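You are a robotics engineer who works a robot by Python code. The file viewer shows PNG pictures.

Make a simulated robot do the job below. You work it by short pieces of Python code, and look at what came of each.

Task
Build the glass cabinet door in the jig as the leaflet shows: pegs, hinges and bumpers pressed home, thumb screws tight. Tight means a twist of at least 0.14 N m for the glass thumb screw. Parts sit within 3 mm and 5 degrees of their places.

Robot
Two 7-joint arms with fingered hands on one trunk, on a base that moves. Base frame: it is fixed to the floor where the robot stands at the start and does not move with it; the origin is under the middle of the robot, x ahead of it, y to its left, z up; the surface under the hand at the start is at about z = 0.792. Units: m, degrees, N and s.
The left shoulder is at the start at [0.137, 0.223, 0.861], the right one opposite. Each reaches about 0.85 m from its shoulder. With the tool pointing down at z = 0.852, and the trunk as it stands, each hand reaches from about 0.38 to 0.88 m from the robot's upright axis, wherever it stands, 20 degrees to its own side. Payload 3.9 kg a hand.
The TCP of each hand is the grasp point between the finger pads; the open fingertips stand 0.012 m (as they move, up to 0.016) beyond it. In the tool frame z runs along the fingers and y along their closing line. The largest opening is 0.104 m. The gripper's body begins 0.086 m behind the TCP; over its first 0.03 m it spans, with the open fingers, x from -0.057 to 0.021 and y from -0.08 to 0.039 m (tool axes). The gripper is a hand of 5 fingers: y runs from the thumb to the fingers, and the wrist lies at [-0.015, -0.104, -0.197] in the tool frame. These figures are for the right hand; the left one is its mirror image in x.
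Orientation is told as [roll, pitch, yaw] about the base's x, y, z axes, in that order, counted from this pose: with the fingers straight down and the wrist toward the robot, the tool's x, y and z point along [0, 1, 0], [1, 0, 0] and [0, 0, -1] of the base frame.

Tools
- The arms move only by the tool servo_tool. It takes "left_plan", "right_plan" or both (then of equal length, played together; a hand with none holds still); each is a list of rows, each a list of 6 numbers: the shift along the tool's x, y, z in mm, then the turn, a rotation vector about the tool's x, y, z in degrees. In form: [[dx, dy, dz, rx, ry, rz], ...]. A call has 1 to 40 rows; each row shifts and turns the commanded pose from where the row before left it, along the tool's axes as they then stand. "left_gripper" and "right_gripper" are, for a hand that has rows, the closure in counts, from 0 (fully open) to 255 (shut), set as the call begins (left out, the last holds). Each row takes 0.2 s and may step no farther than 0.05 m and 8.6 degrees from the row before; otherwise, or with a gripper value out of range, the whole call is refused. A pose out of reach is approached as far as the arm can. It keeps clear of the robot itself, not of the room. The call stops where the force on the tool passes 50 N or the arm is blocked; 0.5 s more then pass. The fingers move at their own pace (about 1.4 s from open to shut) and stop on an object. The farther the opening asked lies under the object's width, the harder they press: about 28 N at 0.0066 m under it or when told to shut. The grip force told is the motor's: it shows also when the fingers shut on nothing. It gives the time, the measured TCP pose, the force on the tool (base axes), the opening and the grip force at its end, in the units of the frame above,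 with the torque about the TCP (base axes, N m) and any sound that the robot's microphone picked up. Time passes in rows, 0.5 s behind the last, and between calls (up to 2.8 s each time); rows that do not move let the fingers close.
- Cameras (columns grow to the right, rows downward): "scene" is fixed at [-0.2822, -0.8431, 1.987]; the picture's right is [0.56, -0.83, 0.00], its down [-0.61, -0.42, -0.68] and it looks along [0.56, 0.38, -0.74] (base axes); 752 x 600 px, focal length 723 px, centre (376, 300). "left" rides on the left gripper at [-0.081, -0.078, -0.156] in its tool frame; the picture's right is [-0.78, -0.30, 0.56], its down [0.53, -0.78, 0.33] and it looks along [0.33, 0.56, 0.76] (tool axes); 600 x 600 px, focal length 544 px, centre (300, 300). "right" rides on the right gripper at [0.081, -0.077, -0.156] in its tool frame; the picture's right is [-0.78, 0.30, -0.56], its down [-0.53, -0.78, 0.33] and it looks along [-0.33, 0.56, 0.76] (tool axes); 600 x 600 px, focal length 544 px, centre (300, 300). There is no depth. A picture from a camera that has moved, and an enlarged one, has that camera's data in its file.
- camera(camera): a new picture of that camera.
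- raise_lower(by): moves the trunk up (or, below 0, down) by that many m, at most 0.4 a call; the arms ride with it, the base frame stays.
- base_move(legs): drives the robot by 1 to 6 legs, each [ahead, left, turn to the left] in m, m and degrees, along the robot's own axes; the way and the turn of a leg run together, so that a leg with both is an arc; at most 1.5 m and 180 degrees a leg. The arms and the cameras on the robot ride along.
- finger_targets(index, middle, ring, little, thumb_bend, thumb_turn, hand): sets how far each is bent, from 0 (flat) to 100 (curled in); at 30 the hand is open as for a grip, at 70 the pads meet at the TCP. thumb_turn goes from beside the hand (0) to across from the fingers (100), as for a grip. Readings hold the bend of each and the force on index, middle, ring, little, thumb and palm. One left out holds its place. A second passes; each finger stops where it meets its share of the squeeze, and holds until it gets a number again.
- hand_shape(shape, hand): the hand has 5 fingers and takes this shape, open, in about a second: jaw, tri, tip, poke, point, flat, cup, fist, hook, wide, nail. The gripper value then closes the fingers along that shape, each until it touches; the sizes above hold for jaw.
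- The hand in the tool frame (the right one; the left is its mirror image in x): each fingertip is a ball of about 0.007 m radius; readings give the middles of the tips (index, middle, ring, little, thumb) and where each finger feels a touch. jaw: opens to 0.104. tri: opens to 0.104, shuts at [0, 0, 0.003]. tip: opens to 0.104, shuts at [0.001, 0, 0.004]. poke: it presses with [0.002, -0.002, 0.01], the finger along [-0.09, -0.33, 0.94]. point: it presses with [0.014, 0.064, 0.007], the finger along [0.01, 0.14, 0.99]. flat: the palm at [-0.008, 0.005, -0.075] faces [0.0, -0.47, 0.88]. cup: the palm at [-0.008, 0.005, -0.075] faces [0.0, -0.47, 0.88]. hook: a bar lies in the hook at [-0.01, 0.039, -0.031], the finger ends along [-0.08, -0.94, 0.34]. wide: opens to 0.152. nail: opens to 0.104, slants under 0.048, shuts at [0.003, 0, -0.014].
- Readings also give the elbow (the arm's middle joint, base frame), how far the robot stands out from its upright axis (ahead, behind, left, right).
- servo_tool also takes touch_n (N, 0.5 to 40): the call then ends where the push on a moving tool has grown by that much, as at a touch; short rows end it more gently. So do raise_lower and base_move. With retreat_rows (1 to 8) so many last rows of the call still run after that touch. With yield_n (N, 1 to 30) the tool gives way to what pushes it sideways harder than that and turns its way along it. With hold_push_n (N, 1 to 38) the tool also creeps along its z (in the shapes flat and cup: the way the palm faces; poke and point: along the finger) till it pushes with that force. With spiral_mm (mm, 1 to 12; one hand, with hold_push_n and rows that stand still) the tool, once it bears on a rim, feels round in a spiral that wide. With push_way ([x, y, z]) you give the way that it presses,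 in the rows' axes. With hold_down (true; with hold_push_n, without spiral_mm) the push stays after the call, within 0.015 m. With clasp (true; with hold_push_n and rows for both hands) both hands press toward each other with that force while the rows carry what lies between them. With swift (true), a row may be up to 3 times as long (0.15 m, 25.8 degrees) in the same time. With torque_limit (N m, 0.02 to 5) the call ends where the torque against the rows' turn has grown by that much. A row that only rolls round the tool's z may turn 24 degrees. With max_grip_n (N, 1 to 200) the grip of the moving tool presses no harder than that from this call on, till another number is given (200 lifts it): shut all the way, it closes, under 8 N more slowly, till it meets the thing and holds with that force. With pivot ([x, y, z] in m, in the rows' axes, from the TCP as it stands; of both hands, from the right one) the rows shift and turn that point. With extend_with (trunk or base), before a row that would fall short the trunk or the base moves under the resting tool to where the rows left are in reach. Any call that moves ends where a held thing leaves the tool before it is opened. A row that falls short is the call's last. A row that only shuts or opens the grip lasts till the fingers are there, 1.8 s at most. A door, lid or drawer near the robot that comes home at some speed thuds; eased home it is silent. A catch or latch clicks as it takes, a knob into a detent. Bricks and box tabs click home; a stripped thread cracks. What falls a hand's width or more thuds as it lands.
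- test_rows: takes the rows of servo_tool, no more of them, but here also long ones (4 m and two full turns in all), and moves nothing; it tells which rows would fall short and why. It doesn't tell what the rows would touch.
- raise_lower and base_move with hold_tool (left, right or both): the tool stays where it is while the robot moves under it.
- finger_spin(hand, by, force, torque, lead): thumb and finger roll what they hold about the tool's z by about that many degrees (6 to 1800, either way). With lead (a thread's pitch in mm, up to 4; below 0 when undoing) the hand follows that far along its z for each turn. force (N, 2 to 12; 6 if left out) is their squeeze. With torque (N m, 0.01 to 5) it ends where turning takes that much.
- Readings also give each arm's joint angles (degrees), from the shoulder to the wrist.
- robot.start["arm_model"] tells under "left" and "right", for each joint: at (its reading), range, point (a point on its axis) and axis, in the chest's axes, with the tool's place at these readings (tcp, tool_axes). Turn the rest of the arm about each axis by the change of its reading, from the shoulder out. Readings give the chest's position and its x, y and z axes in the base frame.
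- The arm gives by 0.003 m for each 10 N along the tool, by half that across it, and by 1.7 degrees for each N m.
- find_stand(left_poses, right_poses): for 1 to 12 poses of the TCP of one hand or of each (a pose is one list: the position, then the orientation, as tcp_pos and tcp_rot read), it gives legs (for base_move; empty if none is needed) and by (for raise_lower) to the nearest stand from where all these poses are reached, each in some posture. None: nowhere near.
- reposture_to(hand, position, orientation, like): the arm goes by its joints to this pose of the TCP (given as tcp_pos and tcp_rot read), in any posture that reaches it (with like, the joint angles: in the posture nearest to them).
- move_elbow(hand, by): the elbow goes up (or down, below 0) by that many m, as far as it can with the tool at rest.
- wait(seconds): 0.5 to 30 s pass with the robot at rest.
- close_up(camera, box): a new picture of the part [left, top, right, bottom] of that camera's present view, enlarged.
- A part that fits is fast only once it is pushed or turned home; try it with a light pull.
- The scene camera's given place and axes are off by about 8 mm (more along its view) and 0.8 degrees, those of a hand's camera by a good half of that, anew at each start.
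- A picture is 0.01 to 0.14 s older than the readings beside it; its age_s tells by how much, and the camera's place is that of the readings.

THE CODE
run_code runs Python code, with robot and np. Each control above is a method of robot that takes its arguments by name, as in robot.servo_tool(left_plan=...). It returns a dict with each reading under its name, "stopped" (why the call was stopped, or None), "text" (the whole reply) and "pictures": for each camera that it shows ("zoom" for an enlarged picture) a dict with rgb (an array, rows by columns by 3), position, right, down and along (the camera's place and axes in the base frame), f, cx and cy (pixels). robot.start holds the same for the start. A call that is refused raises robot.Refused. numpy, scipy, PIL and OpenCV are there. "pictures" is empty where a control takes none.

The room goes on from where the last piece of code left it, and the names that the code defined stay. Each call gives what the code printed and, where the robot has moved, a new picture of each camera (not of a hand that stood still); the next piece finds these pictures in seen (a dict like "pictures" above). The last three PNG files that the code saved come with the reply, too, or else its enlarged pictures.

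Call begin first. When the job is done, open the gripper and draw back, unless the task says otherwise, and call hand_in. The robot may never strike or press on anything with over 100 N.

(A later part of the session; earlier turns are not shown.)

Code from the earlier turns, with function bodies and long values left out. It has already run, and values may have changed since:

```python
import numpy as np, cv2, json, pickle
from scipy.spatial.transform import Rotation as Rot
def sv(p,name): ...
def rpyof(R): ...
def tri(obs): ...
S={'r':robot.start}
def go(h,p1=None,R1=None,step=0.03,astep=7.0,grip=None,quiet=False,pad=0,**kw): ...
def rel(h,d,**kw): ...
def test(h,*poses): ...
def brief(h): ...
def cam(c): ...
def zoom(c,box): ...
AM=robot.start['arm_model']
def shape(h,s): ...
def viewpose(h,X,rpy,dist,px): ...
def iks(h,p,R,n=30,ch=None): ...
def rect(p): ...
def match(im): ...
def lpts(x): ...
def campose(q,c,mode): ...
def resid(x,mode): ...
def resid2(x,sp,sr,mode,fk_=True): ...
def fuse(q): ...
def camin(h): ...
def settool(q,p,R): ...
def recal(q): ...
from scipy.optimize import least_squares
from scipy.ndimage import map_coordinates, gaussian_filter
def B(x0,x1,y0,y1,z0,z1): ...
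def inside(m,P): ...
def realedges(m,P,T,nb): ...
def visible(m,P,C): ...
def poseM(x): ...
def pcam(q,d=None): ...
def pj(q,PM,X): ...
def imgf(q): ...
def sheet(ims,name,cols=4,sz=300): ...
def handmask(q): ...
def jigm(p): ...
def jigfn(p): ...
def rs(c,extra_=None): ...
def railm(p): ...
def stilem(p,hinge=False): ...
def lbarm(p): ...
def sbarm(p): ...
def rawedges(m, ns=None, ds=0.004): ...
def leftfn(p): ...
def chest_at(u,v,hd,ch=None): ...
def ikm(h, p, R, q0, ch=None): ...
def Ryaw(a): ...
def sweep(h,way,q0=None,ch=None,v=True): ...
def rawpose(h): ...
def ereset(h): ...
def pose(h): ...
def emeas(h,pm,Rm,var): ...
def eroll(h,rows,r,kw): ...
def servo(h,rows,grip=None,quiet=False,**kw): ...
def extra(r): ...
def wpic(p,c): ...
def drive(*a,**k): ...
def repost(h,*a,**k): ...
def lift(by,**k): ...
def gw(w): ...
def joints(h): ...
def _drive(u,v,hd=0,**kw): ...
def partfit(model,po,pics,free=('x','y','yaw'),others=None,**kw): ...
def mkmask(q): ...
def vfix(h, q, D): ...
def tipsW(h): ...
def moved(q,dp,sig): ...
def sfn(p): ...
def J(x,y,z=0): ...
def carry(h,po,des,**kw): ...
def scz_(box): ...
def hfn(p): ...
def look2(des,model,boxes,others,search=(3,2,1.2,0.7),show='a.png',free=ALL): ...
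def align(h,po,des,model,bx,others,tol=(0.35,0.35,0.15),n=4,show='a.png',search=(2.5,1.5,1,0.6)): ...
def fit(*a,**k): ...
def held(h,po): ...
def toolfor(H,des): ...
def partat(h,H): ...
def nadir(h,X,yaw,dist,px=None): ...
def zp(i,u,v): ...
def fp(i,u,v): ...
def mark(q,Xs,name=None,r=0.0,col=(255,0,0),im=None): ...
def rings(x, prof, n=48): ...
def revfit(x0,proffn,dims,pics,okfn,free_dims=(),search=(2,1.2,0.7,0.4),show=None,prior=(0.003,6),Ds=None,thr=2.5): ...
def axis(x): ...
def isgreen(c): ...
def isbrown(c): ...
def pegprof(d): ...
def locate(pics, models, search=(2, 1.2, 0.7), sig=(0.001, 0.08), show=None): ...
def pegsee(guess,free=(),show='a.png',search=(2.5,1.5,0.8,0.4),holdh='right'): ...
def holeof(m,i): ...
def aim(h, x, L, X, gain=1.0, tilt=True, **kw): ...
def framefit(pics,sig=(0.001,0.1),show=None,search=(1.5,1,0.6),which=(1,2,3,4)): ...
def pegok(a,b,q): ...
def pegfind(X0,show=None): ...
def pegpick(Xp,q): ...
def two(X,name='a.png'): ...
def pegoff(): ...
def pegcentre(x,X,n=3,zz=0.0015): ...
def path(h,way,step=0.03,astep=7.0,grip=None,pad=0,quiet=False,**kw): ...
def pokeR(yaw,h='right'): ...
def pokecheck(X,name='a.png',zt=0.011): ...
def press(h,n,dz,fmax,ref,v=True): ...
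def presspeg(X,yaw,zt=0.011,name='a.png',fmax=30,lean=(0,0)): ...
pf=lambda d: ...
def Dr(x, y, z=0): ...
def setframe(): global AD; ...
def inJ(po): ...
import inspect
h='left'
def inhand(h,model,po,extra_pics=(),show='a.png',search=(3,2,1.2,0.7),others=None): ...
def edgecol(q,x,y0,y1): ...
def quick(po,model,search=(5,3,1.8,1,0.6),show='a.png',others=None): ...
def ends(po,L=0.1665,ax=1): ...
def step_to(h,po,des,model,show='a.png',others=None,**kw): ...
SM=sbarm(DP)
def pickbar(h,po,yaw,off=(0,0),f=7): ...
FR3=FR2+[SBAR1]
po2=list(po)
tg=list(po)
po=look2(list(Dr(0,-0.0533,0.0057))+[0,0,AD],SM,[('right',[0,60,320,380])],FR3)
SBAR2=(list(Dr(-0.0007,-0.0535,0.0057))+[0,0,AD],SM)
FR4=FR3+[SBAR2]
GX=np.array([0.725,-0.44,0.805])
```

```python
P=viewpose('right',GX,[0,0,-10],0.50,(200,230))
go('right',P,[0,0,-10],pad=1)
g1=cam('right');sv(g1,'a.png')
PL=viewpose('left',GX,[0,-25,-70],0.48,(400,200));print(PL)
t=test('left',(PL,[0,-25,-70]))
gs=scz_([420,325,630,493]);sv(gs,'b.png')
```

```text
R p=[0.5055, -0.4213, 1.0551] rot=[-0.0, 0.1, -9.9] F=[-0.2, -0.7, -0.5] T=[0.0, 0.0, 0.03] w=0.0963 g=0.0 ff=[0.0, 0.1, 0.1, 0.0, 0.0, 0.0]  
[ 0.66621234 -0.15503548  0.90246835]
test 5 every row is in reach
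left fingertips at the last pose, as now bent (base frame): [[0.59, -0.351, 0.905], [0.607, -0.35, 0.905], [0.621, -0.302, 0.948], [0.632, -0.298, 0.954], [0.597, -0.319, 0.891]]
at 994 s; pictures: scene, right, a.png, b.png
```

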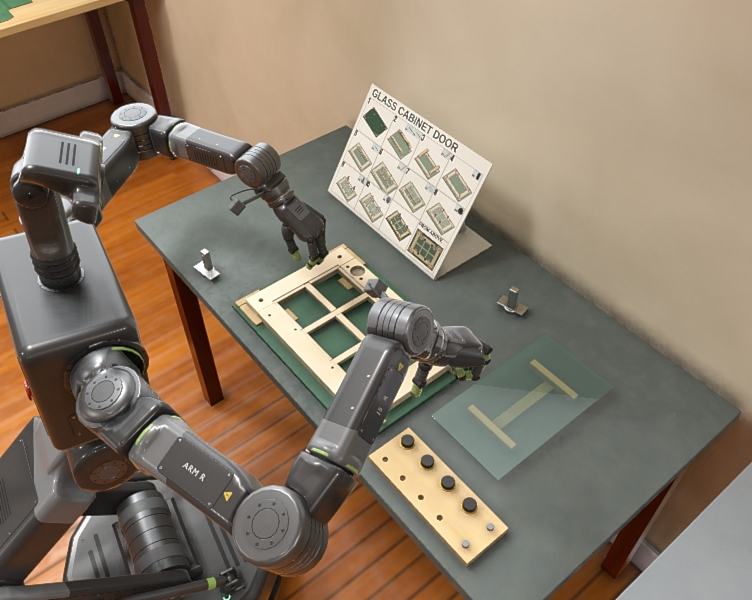

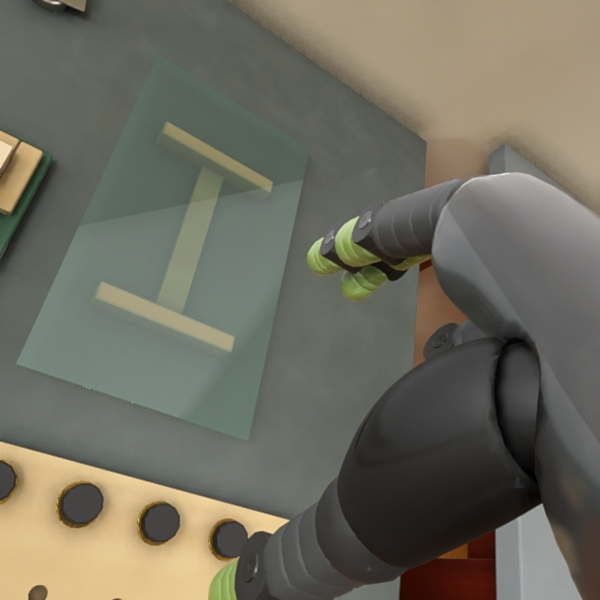

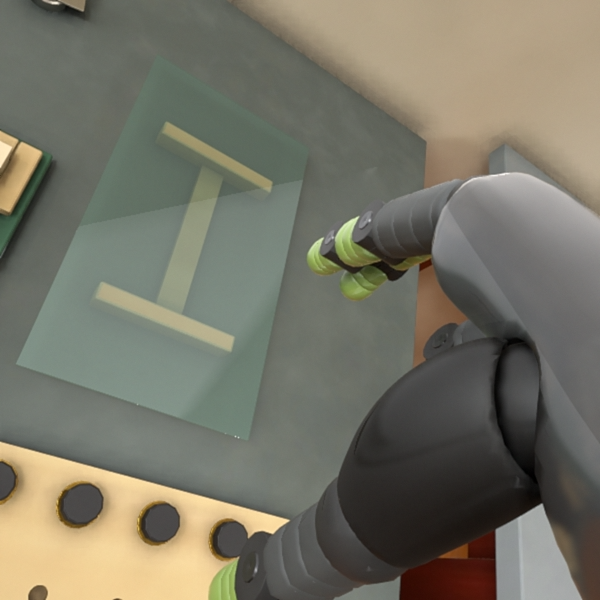

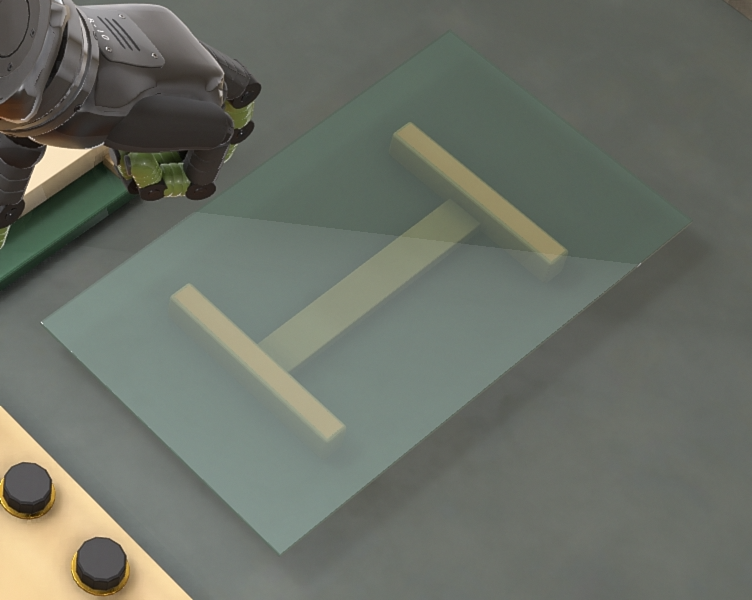

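```python
go('left',PL,[0,-25,-70],pad=1)
g2=cam('left');sv(g2,'a.png')
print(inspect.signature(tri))
```

```text
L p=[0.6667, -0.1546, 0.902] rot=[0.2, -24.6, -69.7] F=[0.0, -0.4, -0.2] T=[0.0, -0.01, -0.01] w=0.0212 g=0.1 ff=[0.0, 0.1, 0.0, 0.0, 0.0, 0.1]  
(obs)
at 999 s; pictures: scene, left, a.png
```

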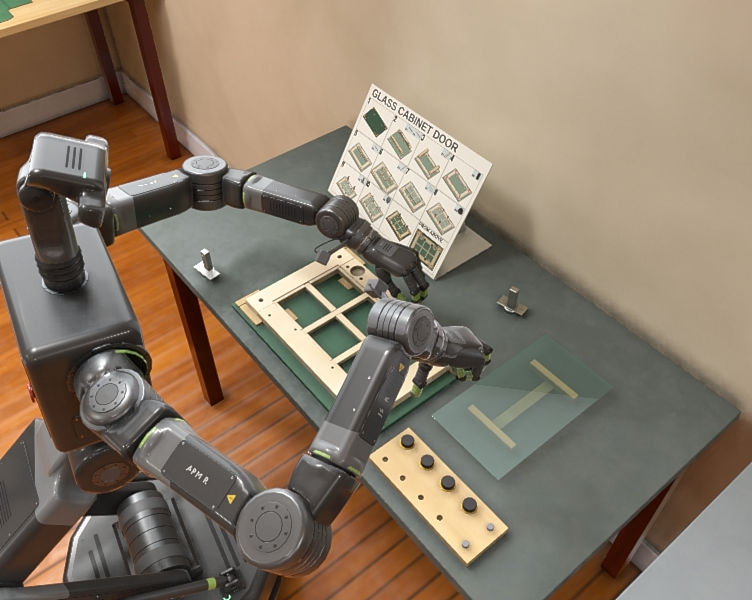

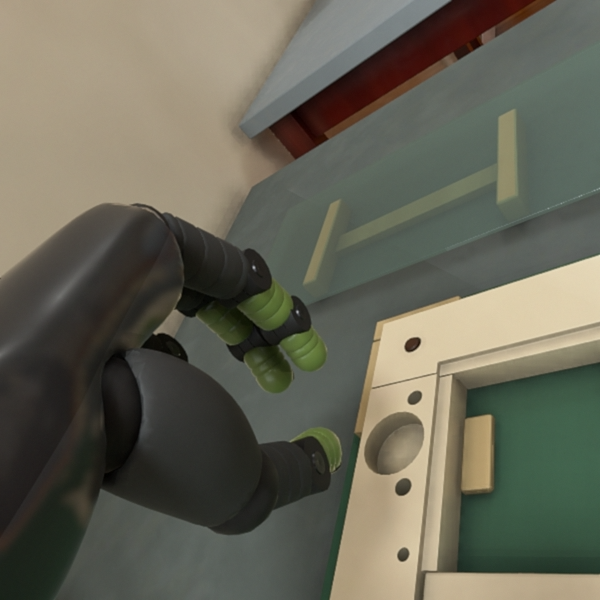

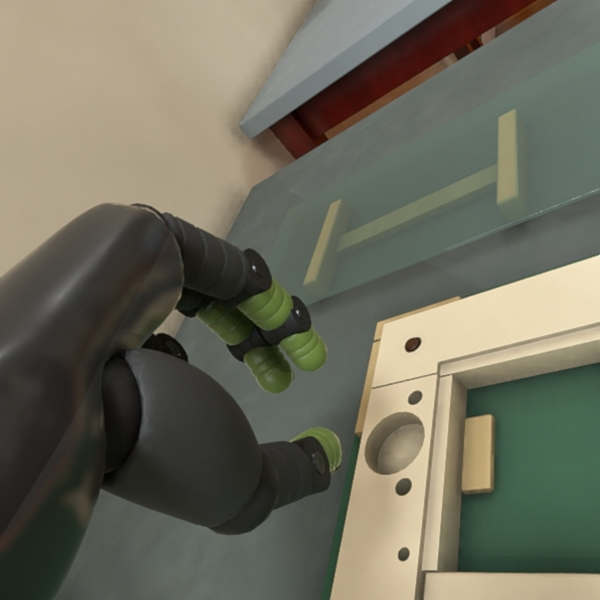

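```python
A=[(158,56),(311,150),(248,439),(17,363)];Bp=[(450,31),(691,223),(281,554),(40,323)]
for a,b in zip(A,Bp): print(tri([(g1,*a),(gs,*b)]))
for a,b,c in [((166,121),(410,122),(304,281)),((273,183),(567,251),(341,199)),((102,282),(189,283),None),((232,351),(329,441),(515,108))]:
    o=[(g1,*a),(gs,*b)]
    print(tri(o))
```

```text
(array([ 0.89373159, -0.3488534 ,  0.79804953]), [array([ 0. , -0.7]), array([-0.2,  1. ])])
(array([ 0.88827454, -0.53202237,  0.8018706 ]), [array([ 0. , -0.1]), array([-0.1,  0.2])])
(array([ 0.55982102, -0.52745533,  0.79914939]), [array([ 0.2, -0.3]), array([-0.4,  0.3])])
(array([ 0.56096804, -0.34491651,  0.79831858]), [array([-0.3,  0.2]), array([ 0.4, -0.1])])
(array([ 0.82575363, -0.37852981,  0.79470001]), [array([-0. ,  0.2]), array([ 0.1, -0.2])])
(array([ 0.82177833, -0.49842115,  0.79743272]), [array([ 0.1, -0.5]), array([-0.4,  0.8])])
(array([ 0.64327921, -0.3774615 ,  0.7963567 ]), [array([ 0.2, -0.4]), array([-0.5,  0.4])])
(array([ 0.6286666 , -0.49689947,  0.7970986 ]), [array([ 0.2, -0.3]), array([-0.5,  0.4])])
at 999 s; pictures: none, as the robot has not moved
```

```python
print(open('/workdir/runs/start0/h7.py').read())
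print(AM['left']['range'],AM['right']['range'])
GP=dict(x=0.7257,y=-0.4383,z=0.7966,yaw=-90.8,w=0.183,l=0.332,t=0.003)
def glassm(p): return dict(add=[B(-p['w']/2,p['w']/2,-p['l']/2,p['l']/2,0,p['t'])],sub=[])
zs=[zoom('right',b) for b in ([0,280,170,450],[150,330,320,500],[90,20,260,190],[200,90,370,260])]
zl=[zoom('left',b) for b in ([430,110,600,280],[280,180,450,350])]
GP=fit(lambda p:[([p['x'],p['y'],p['z'],0,0,p['yaw']],glassm(p))],GP,['x','y','z','yaw','w','l'],[g1,g2,gs]+zs+zl,search=(4,2.5,1.5,1),show='a.png',thr=2.0)
sheet(zl,'b.png',2,600)
```

```text
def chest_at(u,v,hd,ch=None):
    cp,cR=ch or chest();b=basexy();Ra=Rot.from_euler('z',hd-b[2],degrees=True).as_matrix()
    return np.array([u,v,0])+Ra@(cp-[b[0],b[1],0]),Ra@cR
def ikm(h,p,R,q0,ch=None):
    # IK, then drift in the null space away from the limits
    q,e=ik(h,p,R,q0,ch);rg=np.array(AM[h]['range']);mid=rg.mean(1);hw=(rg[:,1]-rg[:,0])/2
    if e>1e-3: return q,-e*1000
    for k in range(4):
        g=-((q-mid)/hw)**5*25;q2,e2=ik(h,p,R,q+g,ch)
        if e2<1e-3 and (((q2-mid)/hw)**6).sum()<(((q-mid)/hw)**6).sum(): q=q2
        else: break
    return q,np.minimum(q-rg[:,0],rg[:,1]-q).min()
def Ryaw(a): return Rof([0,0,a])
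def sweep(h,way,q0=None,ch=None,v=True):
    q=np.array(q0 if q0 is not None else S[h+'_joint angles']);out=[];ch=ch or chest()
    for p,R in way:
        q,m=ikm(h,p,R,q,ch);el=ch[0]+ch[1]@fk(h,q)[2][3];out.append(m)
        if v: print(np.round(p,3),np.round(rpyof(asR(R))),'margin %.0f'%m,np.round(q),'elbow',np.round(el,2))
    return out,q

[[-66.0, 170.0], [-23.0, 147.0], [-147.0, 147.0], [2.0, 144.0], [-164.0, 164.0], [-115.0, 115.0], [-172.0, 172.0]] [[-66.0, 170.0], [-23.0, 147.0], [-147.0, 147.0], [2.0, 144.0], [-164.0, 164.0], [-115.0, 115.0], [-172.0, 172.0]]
at 1002 s; pictures: a.png, b.png
```

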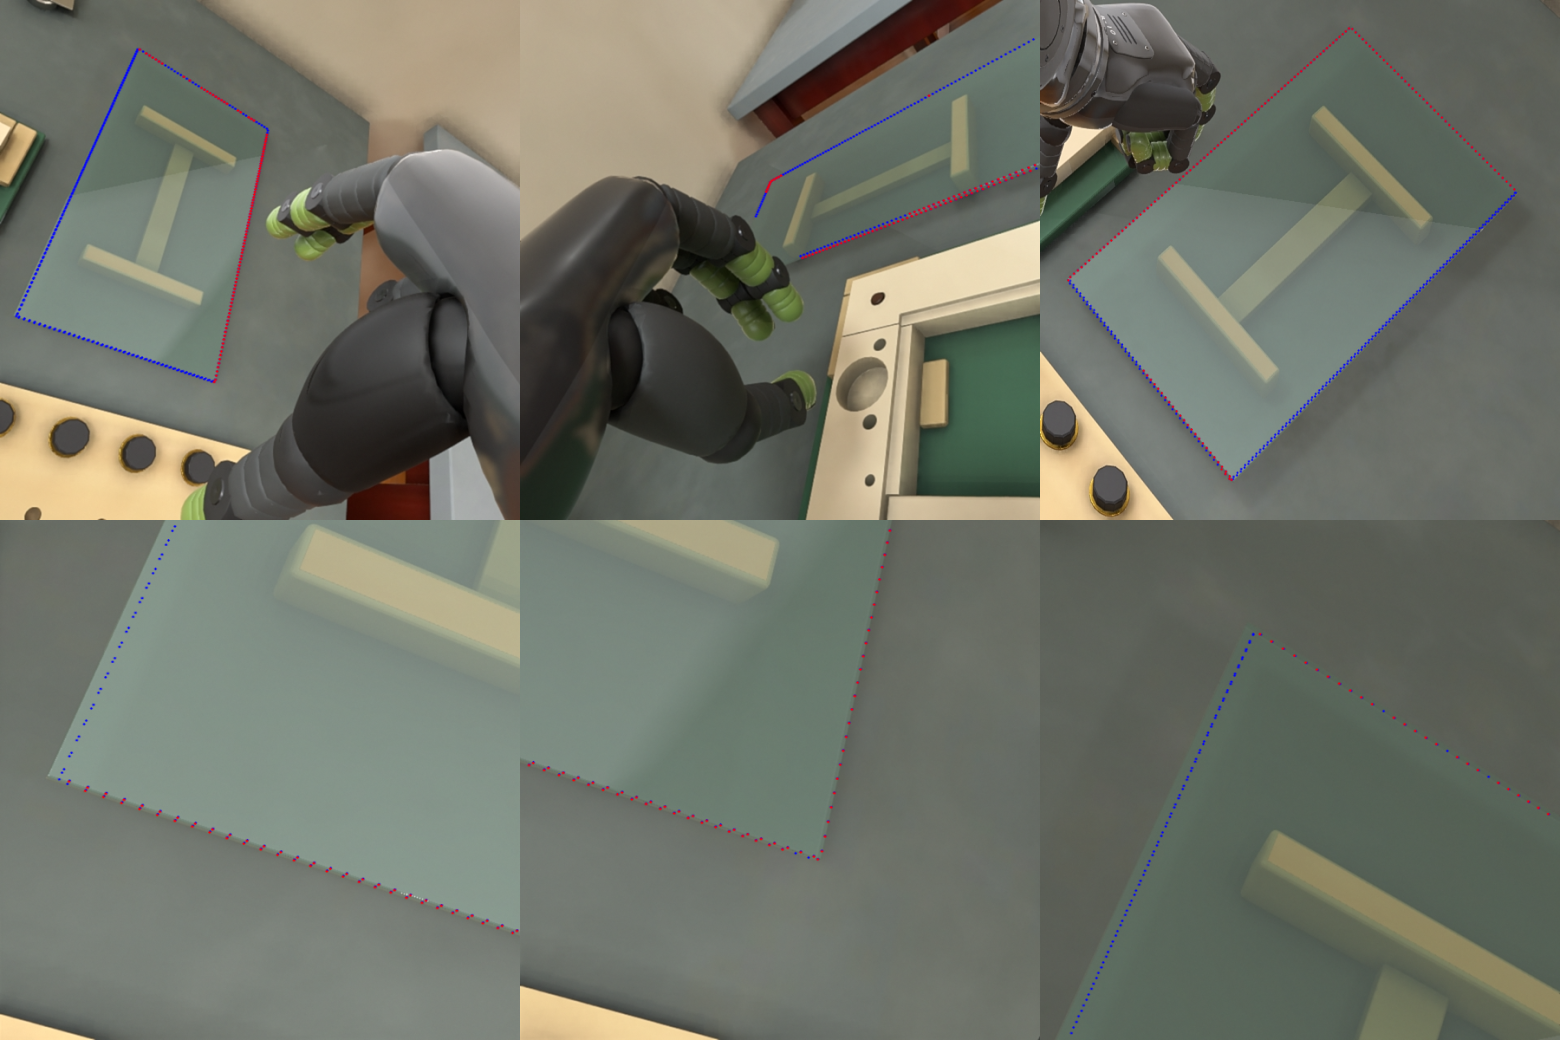

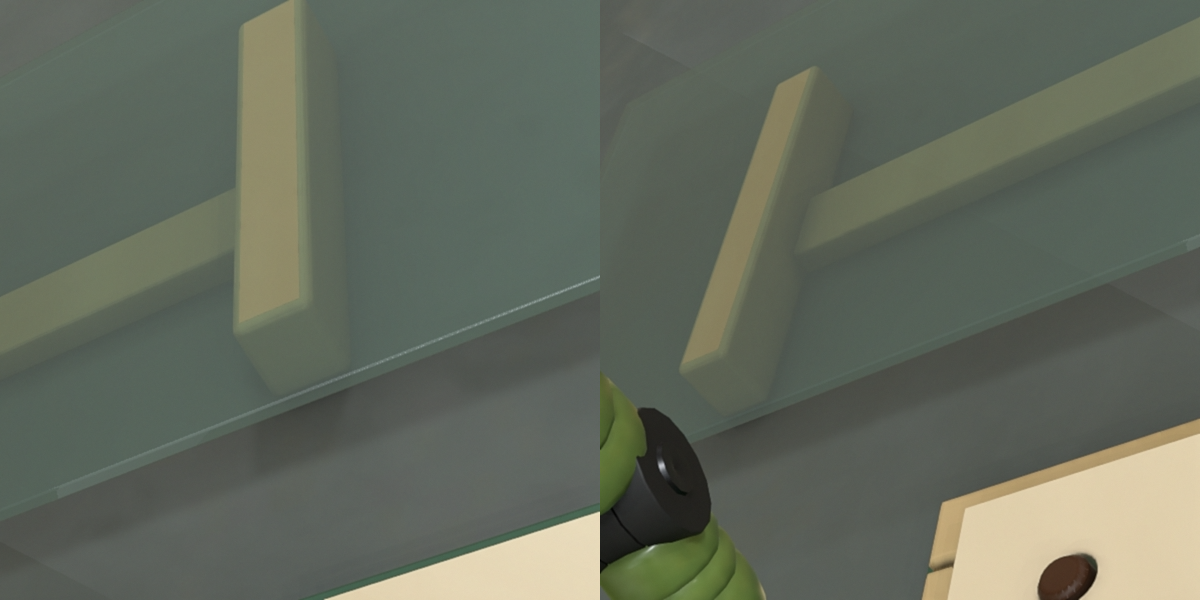

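```python
src='''
GK=['x','y','z','roll','pitch','yaw','w','l']
def gpo(p): return [p[k] for k in GK[:6]]
def glassfit(par,free,pics,Ds=None,search=(4,2,1),show=None,thr=1.5,seg=0.012,okp=None,prior=(0.005,2)):
    par=dict(par);x=np.array([par[k] for k in free],float);x0=x.copy()
    PMs=[pcam(q,None if Ds is None else Ds[i]) for i,q in enumerate(pics)]
    def pts(p,loc):
        t,R=poseM(gpo(p));return (loc*[p['w']/2,p['l']/2,p['t']])@R.T+t
    for sr in search:
        p=dict(par);p.update(zip(free,x));meas=[];t,R=poseM(gpo(p))
        for q,PM in zip(pics,PMs):
            im=imgf(q);H_,W_=im.shape[:2];hm=handmask(q);c=(PM[0]-t)@R;mm=[]
            for ax,s in((0,1),(0,-1),(1,1),(1,-1)):
                L=p['l'] if ax==0 else p['w'];half=(p['w'] if ax==0 else p['l'])/2;zz=0 if c[ax]*s>half else 1
                for a in np.linspace(-1,1,int(L/seg)+2)[1:-1]:
                    loc=np.zeros((8,3));loc[:,ax]=s;loc[:7,1-ax]=a+np.linspace(-1,1,7)*seg/L*0.8;loc[7,1-ax]=a;loc[7,ax]=s*1.01;loc[:,2]=zz
                    W=pts(p,loc);dep=(W[3]-PM[0])@PM[1][:,2]
                    if dep<0.05 or (okp and not okp(W[3],q)):continue
                    uv=pj(q,PM,W)
                    if uv.min()<10 or uv[:,0].max()>W_-10 or uv[:,1].max()>H_-10:continue
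                    if hm is not None and hm[uv[:,1].astype(int),uv[:,0].astype(int)].any():continue
                    tt=uv[6]-uv[0];tt/=np.linalg.norm(tt);n=np.array([-tt[1],tt[0]]);n*=np.sign(n@(uv[7]-uv[3]))
                    sc=q['f']/dep*1e-3;Lp=max(2,sr*sc);ss=np.arange(-int(Lp*2)-3,int(Lp*2)+4)*0.5
                    pp=uv[:7,None]+ss[None,:,None]*n-0.5
                    pr=np.stack([map_coordinates(im[...,k],[pp[...,1],pp[...,0]],order=1,mode='nearest').mean(0) for k in range(3)],-1)
                    ch=pr[:,1]-pr[:,0]*par.get('kr',1.0);g=-(ch[4:]-ch[:-4]);s1=ss[2:-2]
                    b=np.clip((g*(1-0.3*(s1/Lp)**2)).argmax(),1,len(g)-2)
                    if g[b]<thr or g[b]<max(g[b-1],g[b+1]):continue
                    lo,hi=max(0,b-3),b+4;w=np.clip(g[lo:hi]-0.5*g[b],0,None);o=(s1[lo:hi]*w).sum()/w.sum()
                    mm.append((loc[3],uv[3]+o*n,n,1/max(0.25*sc,0.4)/max(1,sr/1.5)))
            meas.append([np.array([m[i] for m in mm]) for i in range(4)] if mm else None)
        isa=np.array([k in('roll','pitch','yaw') for k in free])
        def res(z):
            p=dict(par);p.update(zip(free,z));out=[]
            for q,PM,m in zip(pics,PMs,meas):
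                if m is None:continue
                r=((pj(q,PM,pts(p,m[0]))-m[1])*m[2]).sum(1)*m[3];out.append(np.sign(r)*np.sqrt(np.log1p(r*r)))
            return np.concatenate(out+[(z-x0)/np.where(isa,prior[1],prior[0])])
        s=least_squares(res,x,x_scale=np.where(isa,0.3,0.001),max_nfev=15);x=s.x
    par.update(zip(free,[float(v) for v in x]))
    print('glass n',[0 if m is None else len(m[0]) for m in meas],'rms %.2f'%np.sqrt(np.mean(s.fun**2)),{k:round(par[k],4 if k not in('roll','pitch','yaw') else 2) for k in free})
    if show:
        ims=[]
        for q,PM,m in zip(pics,PMs,meas):
            im=np.ascontiguousarray(q['rgb'].astype(np.uint8)).copy()
            if m is not None:
                for u,v in pj(q,PM,pts(par,m[0])):cv2.circle(im,(int(u*16-8),int(v*16-8)),34,(0,0,255),1,cv2.LINE_AA,4)
                for u,v in m[1]:cv2.circle(im,(int(u*16-8),int(v*16-8)),18,(255,0,0),-1,cv2.LINE_AA,4)
            ims.append(im)
        sheet(ims[:6],show,min(3,len(ims)),600 if len(ims)<=2 else 520)
    return par
'''
open('h14.py','w').write(src);exec(src)
GP=dict(x=0.7257,y=-0.4383,z=0.7966,roll=0,pitch=0,yaw=-90.8,w=0.183,l=0.332,t=0.003)
Dl=locate([g2],FR4)[0]
pics=[g1,g2,gs]+zs+zl;Ds=[np.zeros(6),Dl,np.zeros(6)]+[np.zeros(6)]*4+[Dl]*2
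GP=glassfit(GP,['x','y','z','yaw','w','l'],pics,Ds,show='a.png')
```

```text
glass n [75, 0, 31, 12, 13, 22, 18, 0, 0] rms 0.40 {'x': 0.7255, 'y': -0.4375, 'z': 0.7978, 'yaw': -90.52, 'w': 0.1828, 'l': 0.3328}
at 1002 s; pictures: a.png
```

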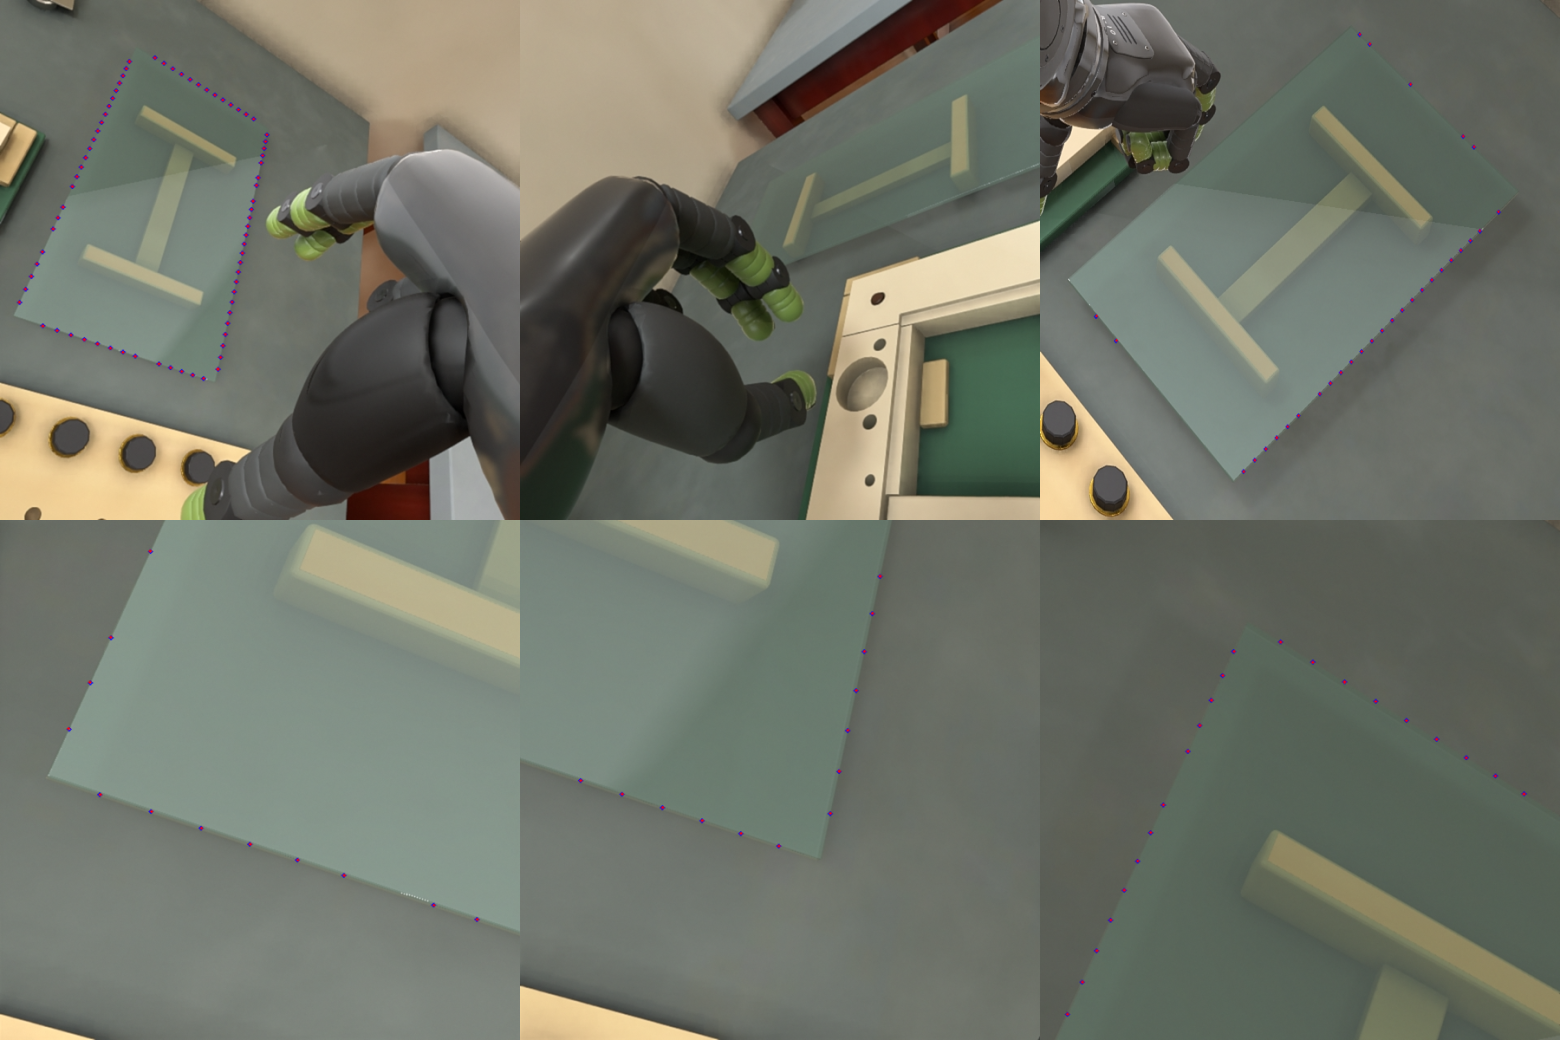

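```python
GP=glassfit(GP,['x','y','z','yaw','w','l'],pics,Ds,show=None,thr=0.5)
def Rz(a): return Rot.from_euler('z',a,degrees=True).as_matrix()
def sgrip(G,n,psi,rho=20,dz=-0.005,gap=0.0,along=0.0,tip=(0,0,0.0035)):
    # G: pane pose6; n: outward normal in the pane frame; psi: hand yaw relative to the pane
    t,Rg=poseM(G);n=np.array([n[0],n[1],0.]);half=GP['w']/2 if abs(n[0])>0.5 else GP['l']/2
    R=Rot.from_rotvec(np.cross([0,0,1],n)*np.radians(rho)).as_matrix()@Ryaw(psi)
    d=(0.007+dz*np.sin(np.radians(rho)))/np.cos(np.radians(rho))
    c=n*(half+d+gap)+[0,0,dz]+along*np.cross([0,0,1],n)
    return t+Rg@(c-R@np.array(tip)),Rg@R
G0=[0.7255,-0.4375,0.7975,0,0,-90.5]
# pane frame with yaw -90: +y -> +u, +x -> -v
VAR={'V1':(((-1,0),90),((1,0),270),-90,(0.05,0)),'V2':(((-1,0),-90),((1,0),90),90,(0.05,0)),
     'V3':(((0,1),0),((0,-1),180),90,(0,0.055)),'V4':(((0,-1),0),((0,1),180),-90,(0,0.055))}
def gway(v,n=4):
    turn,off=VAR[v][2:];e=Dr(off[0],off[1],0.0185)
    return [[G0[0]+(e[0]-G0[0])*s,G0[1]+(e[1]-G0[1])*s,0.7975 if s==0 else (e[2] if s==1 else 0.84),0,0,G0[5]+turn*s] for s in np.linspace(0,1,n)]
QS={'left':np.array([83.3,50,-85,95,97,-54,-30.]),'right':np.array([83.3,50,-85,95,97,-54,-30.])}
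def evalv(v,b,rho=20,verb=False):
    ch=chest_at(*b);out=[]
    for i,hh in enumerate(('left','right')):
        W=[sgrip(G,*VAR[v][i],rho=rho) for G in gway(v)]
        if v in('V1','V2'): m,q=sweep(hh,W[::-1],QS[hh],ch,verb)
        else: m,q=sweep(hh,W,QS[hh],ch,verb)
        out.append(min(m))
    return out
import time as _t;t0=_t.time()
for v in VAR:
    rs=[]
    for bu in(0.1,0.19):
        for bv in(-0.1,-0.25,-0.4):
            for hd in(-30,0,30):
                m=evalv(v,(bu,bv,hd));rs.append((round(min(m)),bu,bv,hd,np.round(m).tolist()))
    print(v,sorted(rs)[::-1][:4],_t.time()-t0)
```

```text
glass n [72, 6, 31, 14, 13, 23, 20, 1, 0] rms 0.47 {'x': 0.7255, 'y': -0.4375, 'z': 0.7979, 'yaw': -90.52, 'w': 0.1828, 'l': 0.3328}
V1 [(-21, 0.19, -0.25, 0, [25.0, -21.0]), (-36, 0.19, -0.4, 0, [11.0, -36.0]), (-69, 0.19, -0.25, 30, [-69.0, 4.0]), (-71, 0.1, -0.4, 0, [-68.0, -71.0])] 2.027549982070923
V2 [(-55, 0.19, -0.25, 0, [-33.0, -55.0]), (-94, 0.1, -0.25, 0, [-94.0, -94.0]), (-96, 0.19, -0.1, 0, [-96.0, 28.0]), (-97, 0.19, -0.1, -30, [-64.0, -97.0])] 3.6606781482696533
V3 [(-132, 0.19, -0.4, 0, [-132.0, 5.0]), (-182, 0.1, -0.25, -30, [-182.0, -121.0]), (-204, 0.19, -0.25, 0, [-204.0, 13.0]), (-204, 0.1, -0.4, -30, [-109.0, -204.0])] 6.072550058364868
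V4 [(-61, 0.19, -0.25, 30, [-61.0, -33.0]), (-126, 0.1, -0.25, 30, [-126.0, -110.0]), (-141, 0.19, -0.1, 0, [-53.0, -141.0]), (-143, 0.19, -0.4, 30, [-143.0, -23.0])] 8.424232721328735
at 1002 s; pictures: none, as the robot has not moved
```

```python
print(evalv('V1',(0.19,-0.3,0),verb=True))
for v in('V1','V2'):
  Gs=gway(v)
  for nm,G in(('start',Gs[0]),('end',Gs[-1])):
    rs=[]
    for bu in(0.1,0.15,0.19):
        for bv in np.arange(-0.5,0.11,0.1):
            for hd in(-30,-15,0,15,30):
                ch=chest_at(bu,bv,hd);m=[]
                for i,hh in enumerate(('left','right')):
                    p,R=sgrip(G,*VAR[v][i]);y0=-90 if hh=='left' else 90
                    m.append(sweep(hh,[(p,Ryaw(y0+hd)),(p,R)],QS[hh],ch,False)[0][1])
                rs.append((round(min(m)),bu,round(bv,2),hd))
    print(v,nm,sorted(rs)[::-1][:12])
```

```text
[ 0.727 -0.072  0.81 ] [-20.   0. -90.] margin 21 [ 80.  31. -77.  44. 117. -94. -72.] elbow [0.51 0.08 1.03]
[ 0.746 -0.145  0.838] [-20.   0. -60.] margin 45 [ 77.  38. -71.  68. 110. -70. -33.] elbow [0.49 0.11 1.02]
[ 0.743 -0.231  0.838] [-20.   0. -31.] margin 54 [ 78.  39. -79.  90.  80. -49.  25.] elbow [0.49 0.11 1.02]
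[ 0.726 -0.339  0.796] [-20.   0.  -1.] margin 44 [ 71.  21. -81.  96.  34. -65.  86.] elbow [0.51 0.03 0.97]
[ 0.53  -0.071  0.81 ] [-20.   0.  90.] margin 18 [ 78.  -5. -94. 100.  43. -61.  17.] elbow [ 0.54 -0.47  1.  ]
[ 0.575 -0.242  0.838] [-20.   0. 120.] margin 34 [ 85.  28. -91. 110.  90. -47. -48.] elbow [ 0.52 -0.66  1.05]
[ 0.643 -0.4    0.838] [-20.   0. 150.] margin 33 [  79.   38.  -78.   88.  118.  -82. -111.] elbow [ 0.49 -0.71  1.03]
[ 0.725 -0.536  0.796] [-20.   0. 179.] margin -5 [  84.   25.  -87.   38.  111. -112. -169.] elbow [ 0.53 -0.64  1.04]
[np.float64(21.40457540244833), np.float64(-5.199877739750766)]
V1 start [(20, 0.19, np.float64(-0.5), 30), (17, 0.19, np.float64(-0.4), 30), (15, 0.15, np.float64(-0.5), 30), (14, 0.19, np.float64(-0.5), 15), (12, 0.15, np.float64(-0.4), 30), (11, 0.19, np.float64(-0.4), 15), (8, 0.15, np.float64(-0.5), 15), (8, 0.1, np.float64(-0.5), 30), (7, 0.19, np.float64(-0.3), 30), (6, 0.19, np.float64(-0.3), 15), (6, 0.19, np.float64(-0.5), 0), (6, 0.15, np.float64(-0.4), 15)]
V1 end [(40, 0.15, np.float64(0.1), -30), (39, 0.15, np.float64(-0.0), -30), (33, 0.15, np.float64(-0.1), -15), (33, 0.1, np.float64(-0.0), -30), (31, 0.19, np.float64(0.1), -30), (30, 0.19, np.float64(-0.0), -30), (27, 0.19, np.float64(-0.2), 0), (27, 0.15, np.float64(-0.0), -15), (26, 0.19, np.float64(-0.1), -30), (25, 0.19, np.float64(-0.1), -15), (25, 0.1, np.float64(0.1), -30), (23, 0.15, np.float64(-0.1), -30)]
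V2 start [(22, 0.19, np.float64(-0.2), -30), (21, 0.19, np.float64(-0.3), -30), (19, 0.19, np.float64(-0.4), -30), (16, 0.19, np.float64(-0.5), -30), (14, 0.19, np.float64(-0.3), -15), (14, 0.15, np.float64(-0.4), -30), (13, 0.19, np.float64(-0.2), -15), (13, 0.19, np.float64(-0.4), -15), (11, 0.15, np.float64(-0.5), -30), (9, 0.19, np.float64(-0.5), -15), (9, 0.1, np.float64(-0.3), -30), (8, 0.15, np.float64(-0.3), -15)]
V2 end [(41, 0.15, np.float64(-0.3), 30), (40, 0.15, np.float64(-0.2), 30), (37, 0.1, np.float64(-0.2), 30), (35, 0.19, np.float64(-0.3), 30), (32, 0.19, np.float64(-0.1), 30), (32, 0.15, np.float64(-0.1), 30), (31, 0.19, np.float64(-0.2), 30), (31, 0.15, np.float64(-0.0), 15), (30, 0.19, np.float64(-0.0), 15), (29, 0.15, np.float64(-0.1), 15), (27, 0.1, np.float64(-0.1), 30), (26, 0.15, np.float64(-0.2), 15)]
at 1002 s; pictures: none, as the robot has not moved
```

```python
go('left',[0.60,-0.05,0.93],[0,0,-50],quiet=True)
go('right',[0.56,-0.44,0.98],[0,0,60],quiet=True)
for hh in('left','right'):
    shape(hh,'tip');servo(hh,[[0]*6]*5,grip=gw(0.05),max_grip_n=200,quiet=True);print(np.round(S[hh+'_fingertips'],4).tolist(),S[hh+'_bend'],S[hh+'_width'])
sheet([scz_([300,190,430,294]),scz_([370,290,500,394])],'a.png',2,600)
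```

```text
L p=[0.6004, -0.0505, 0.9295] rot=[-0.2, -0.2, -49.9] F=[-0.5, -1.0, 0.5] T=[-0.01, -0.01, 0.02] w=0.0936 g=0.1 ff=[0.1, 0.0, 0.0, 0.0, 0.0, 0.0] None 
[[0.0001, 0.0321, 0.0031], [0.0097, -0.0038, -0.0467], [0.0246, -0.0069, -0.0549], [0.0357, -0.0081, -0.0619], [0.0002, -0.0332, 0.0032]] [51.0, 93.0, 95.0, 96.0, 52.0, 100.0] 0.0481
R p=[0.5605, -0.4402, 0.9797] rot=[-0.2, -0.2, 60.0] F=[0.2, -0.0, 0.5] T=[-0.02, 0.01, 0.01] w=0.0989 g=0.1 ff=[0.0, 0.0, 0.1, 0.0, 0.0, 0.0] None 
[[-0.0001, 0.0322, 0.004], [-0.0089, -0.0039, -0.0481], [-0.0241, -0.0069, -0.0548], [-0.0357, -0.0076, -0.0612], [-0.0001, -0.0324, 0.003]] [50.0, 93.0, 95.0, 96.0, 51.0, 100.0] 0.0504
at 1015 s; pictures: scene, right, left, a.png
```

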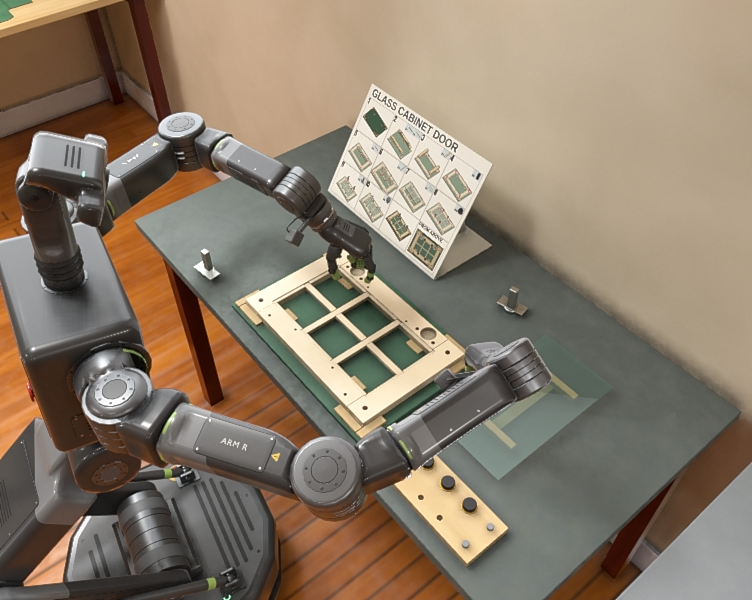

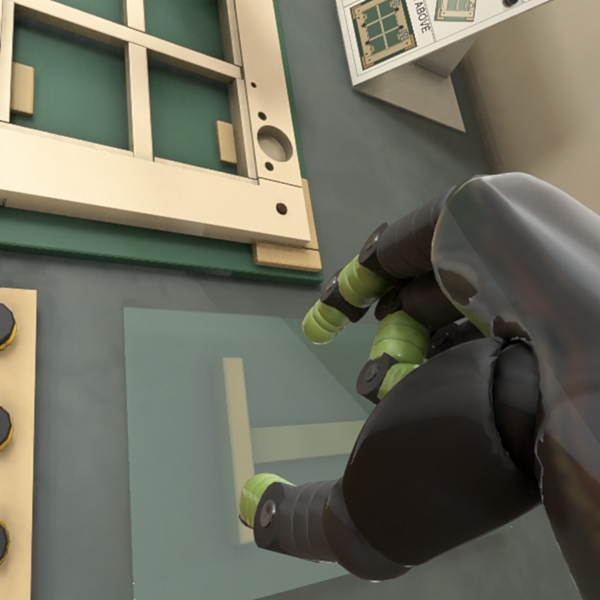

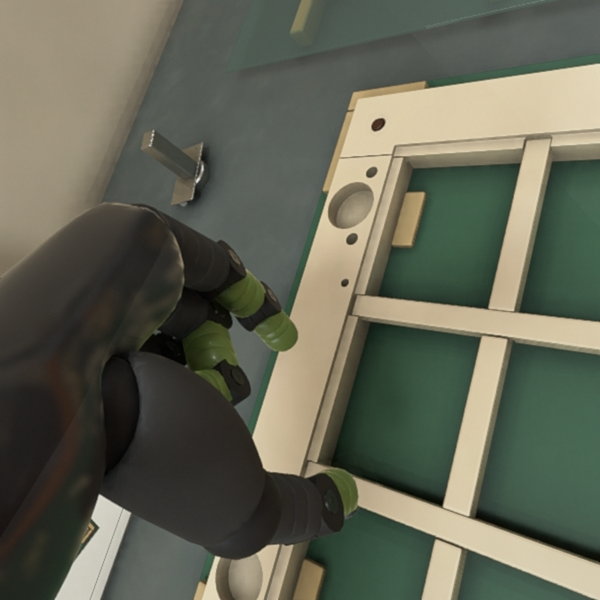

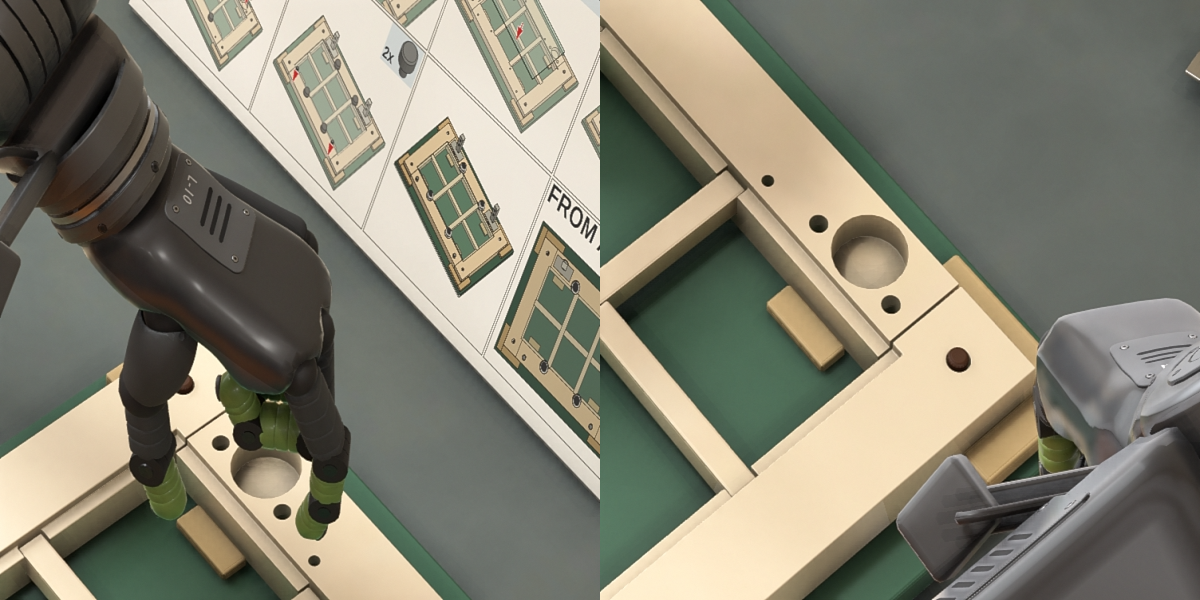

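```python
for hh in('left','right'): servo(hh,[[0]*6]*3,grip=gw(0.044),quiet=True);print(np.round(S[hh+'_fingertips'],4)[[0,4]].tolist())
drive(0.185,-0.39,18)
RHO={'left':25,'right':14}
def gp2(G,gap=0,dz=-0.005,up=0):
    o={}
    for i,hh in enumerate(('left','right')):
        p,R=sgrip(G,*VAR['V1'][i],rho=RHO[hh],gap=gap,dz=dz);o[hh]=(p+[0,0,up],R)
    return o
G0=gpo(GP);G0[2]=0.7975
H0=gp2(G0,gap=0.012,up=0.06)
for hh in('left','right'):
    print(brief(hh));print(H0[hh][0],rpyof(H0[hh][1]))
    t=test(hh,H0[hh],gp2(G0,gap=0.012)[hh],gp2(G0)[hh])
```

```text
[[-0.0009, 0.0277, 0.0041], [-0.0002, -0.03, 0.0027]]
[[0.0001, 0.0288, 0.0038], [0.0003, -0.0296, 0.0029]]
base [ 0.1867 -0.3957 17.5   ] None 
L p=[0.6935, -0.2221, 0.9302] rot=[-0.1, -0.3, -21.5] F=[1.5, 0.2, 0.6] T=[0.02, 0.01, 0.0] w=0.0437 g=0.0 ff=[0.1, 0.0, 0.0, 0.1, 0.1, 0.0]
[ 0.72650091 -0.32724223  0.85567208] [-25.           0.          -0.51744035]
test 8 every row is in reach
left fingertips at the last pose, as now bent (base frame): [[0.631, -0.536, 0.791], [0.609, -0.498, 0.834], [0.611, -0.48, 0.834], [0.614, -0.467, 0.836], [0.576, -0.519, 0.792]]
R p=[0.8451, -0.5844, 0.9793] rot=[-0.3, -0.1, 88.3] F=[-0.5, 0.5, -0.4] T=[-0.02, 0.03, -0.02] w=0.0449 g=0.0 ff=[0.0, 0.1, 0.0, 0.0, 0.1, 0.0]
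[ 0.72450969 -0.54772188  0.85589604] [-14.           0.         179.48255965]
test 15 every row is in reach
right fingertips at the last pose, as now bent (base frame): [[0.521, -0.705, 0.792], [0.551, -0.718, 0.845], [0.558, -0.706, 0.857], [0.562, -0.698, 0.865], [0.577, -0.722, 0.793]]
at 1021 s; pictures: scene, right, left
```

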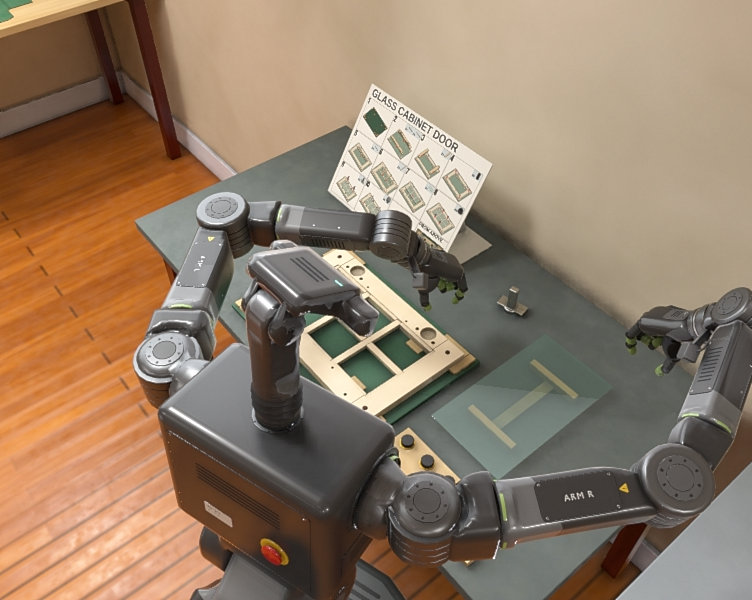

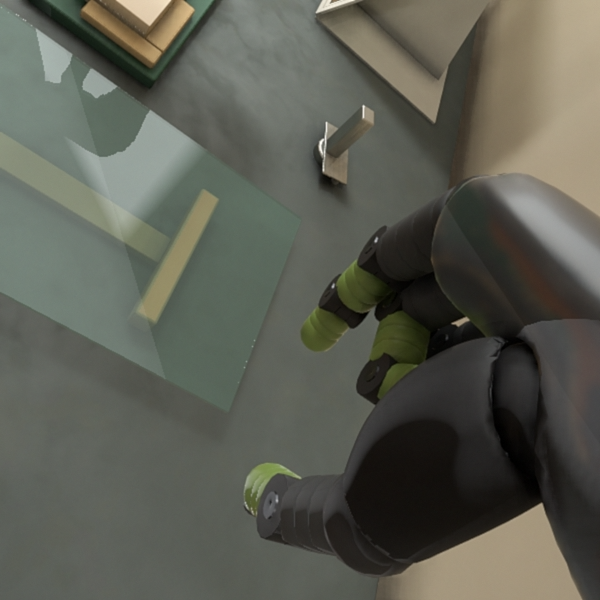

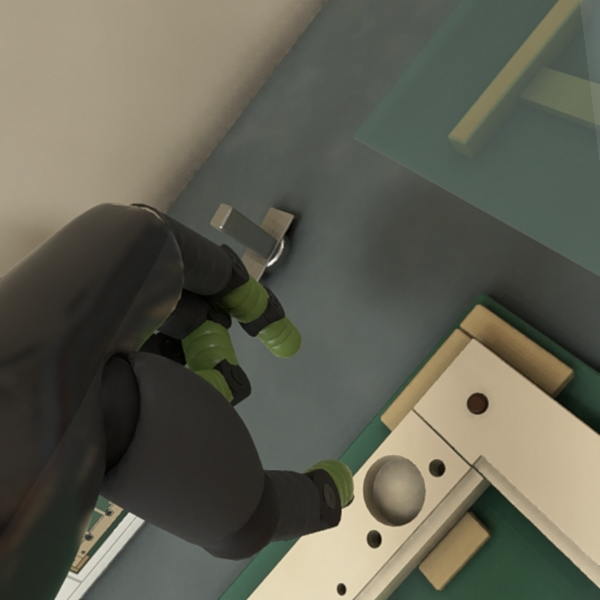

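```python
print(tri([(g1,490,155),(g2,239,125)]))
for hh in('right','left'):
    go(hh,*H0[hh],pad=2);joints(hh)
ql=cam('left');qr=cam('right')
Dl=locate([ql],FR4)[0] 
for q in(ql,qr): glassfit(GP,['x','y','yaw'],[q],thr=0.6,show='a.png' if q is ql else 'b.png')
```

```text
(array([ 1.0258196 , -0.77837308,  0.84944565]), [array([ 2.4, -7.3]), array([6.4, 0.3])])
R p=[0.7241, -0.5464, 0.8554] rot=[-14.0, -0.2, 179.5] F=[0.3, -0.2, 0.3] T=[-0.01, 0.01, 0.03] w=0.0449 g=0.1 ff=[0.0, 0.0, 0.1, 0.1, 0.0, 0.0]  
right [82.2, 48.8, -76.2, 70.5, 114.8, -110.7, -139.4] elbow [ 0.577 -0.75   1.054]
L p=[0.7262, -0.3271, 0.8546] rot=[-25.1, -0.0, -0.4] F=[0.4, -0.6, -0.6] T=[0.01, -0.04, 0.02] w=0.0437 g=0.2 ff=[0.0, 0.0, 0.1, 0.0, 0.0, 0.0]  
left [82.3, 18.4, -85.3, 90.0, 56.3, -51.1, 69.0] elbow [0.425 0.001 1.031]
glass n [32] rms 0.24 {'x': 0.7257, 'y': -0.4383, 'yaw': -90.35}
glass n [20] rms 0.11 {'x': 0.7243, 'y': -0.4367, 'yaw': -90.66}
at 1026 s; pictures: scene, right, left, a.png, b.png
```

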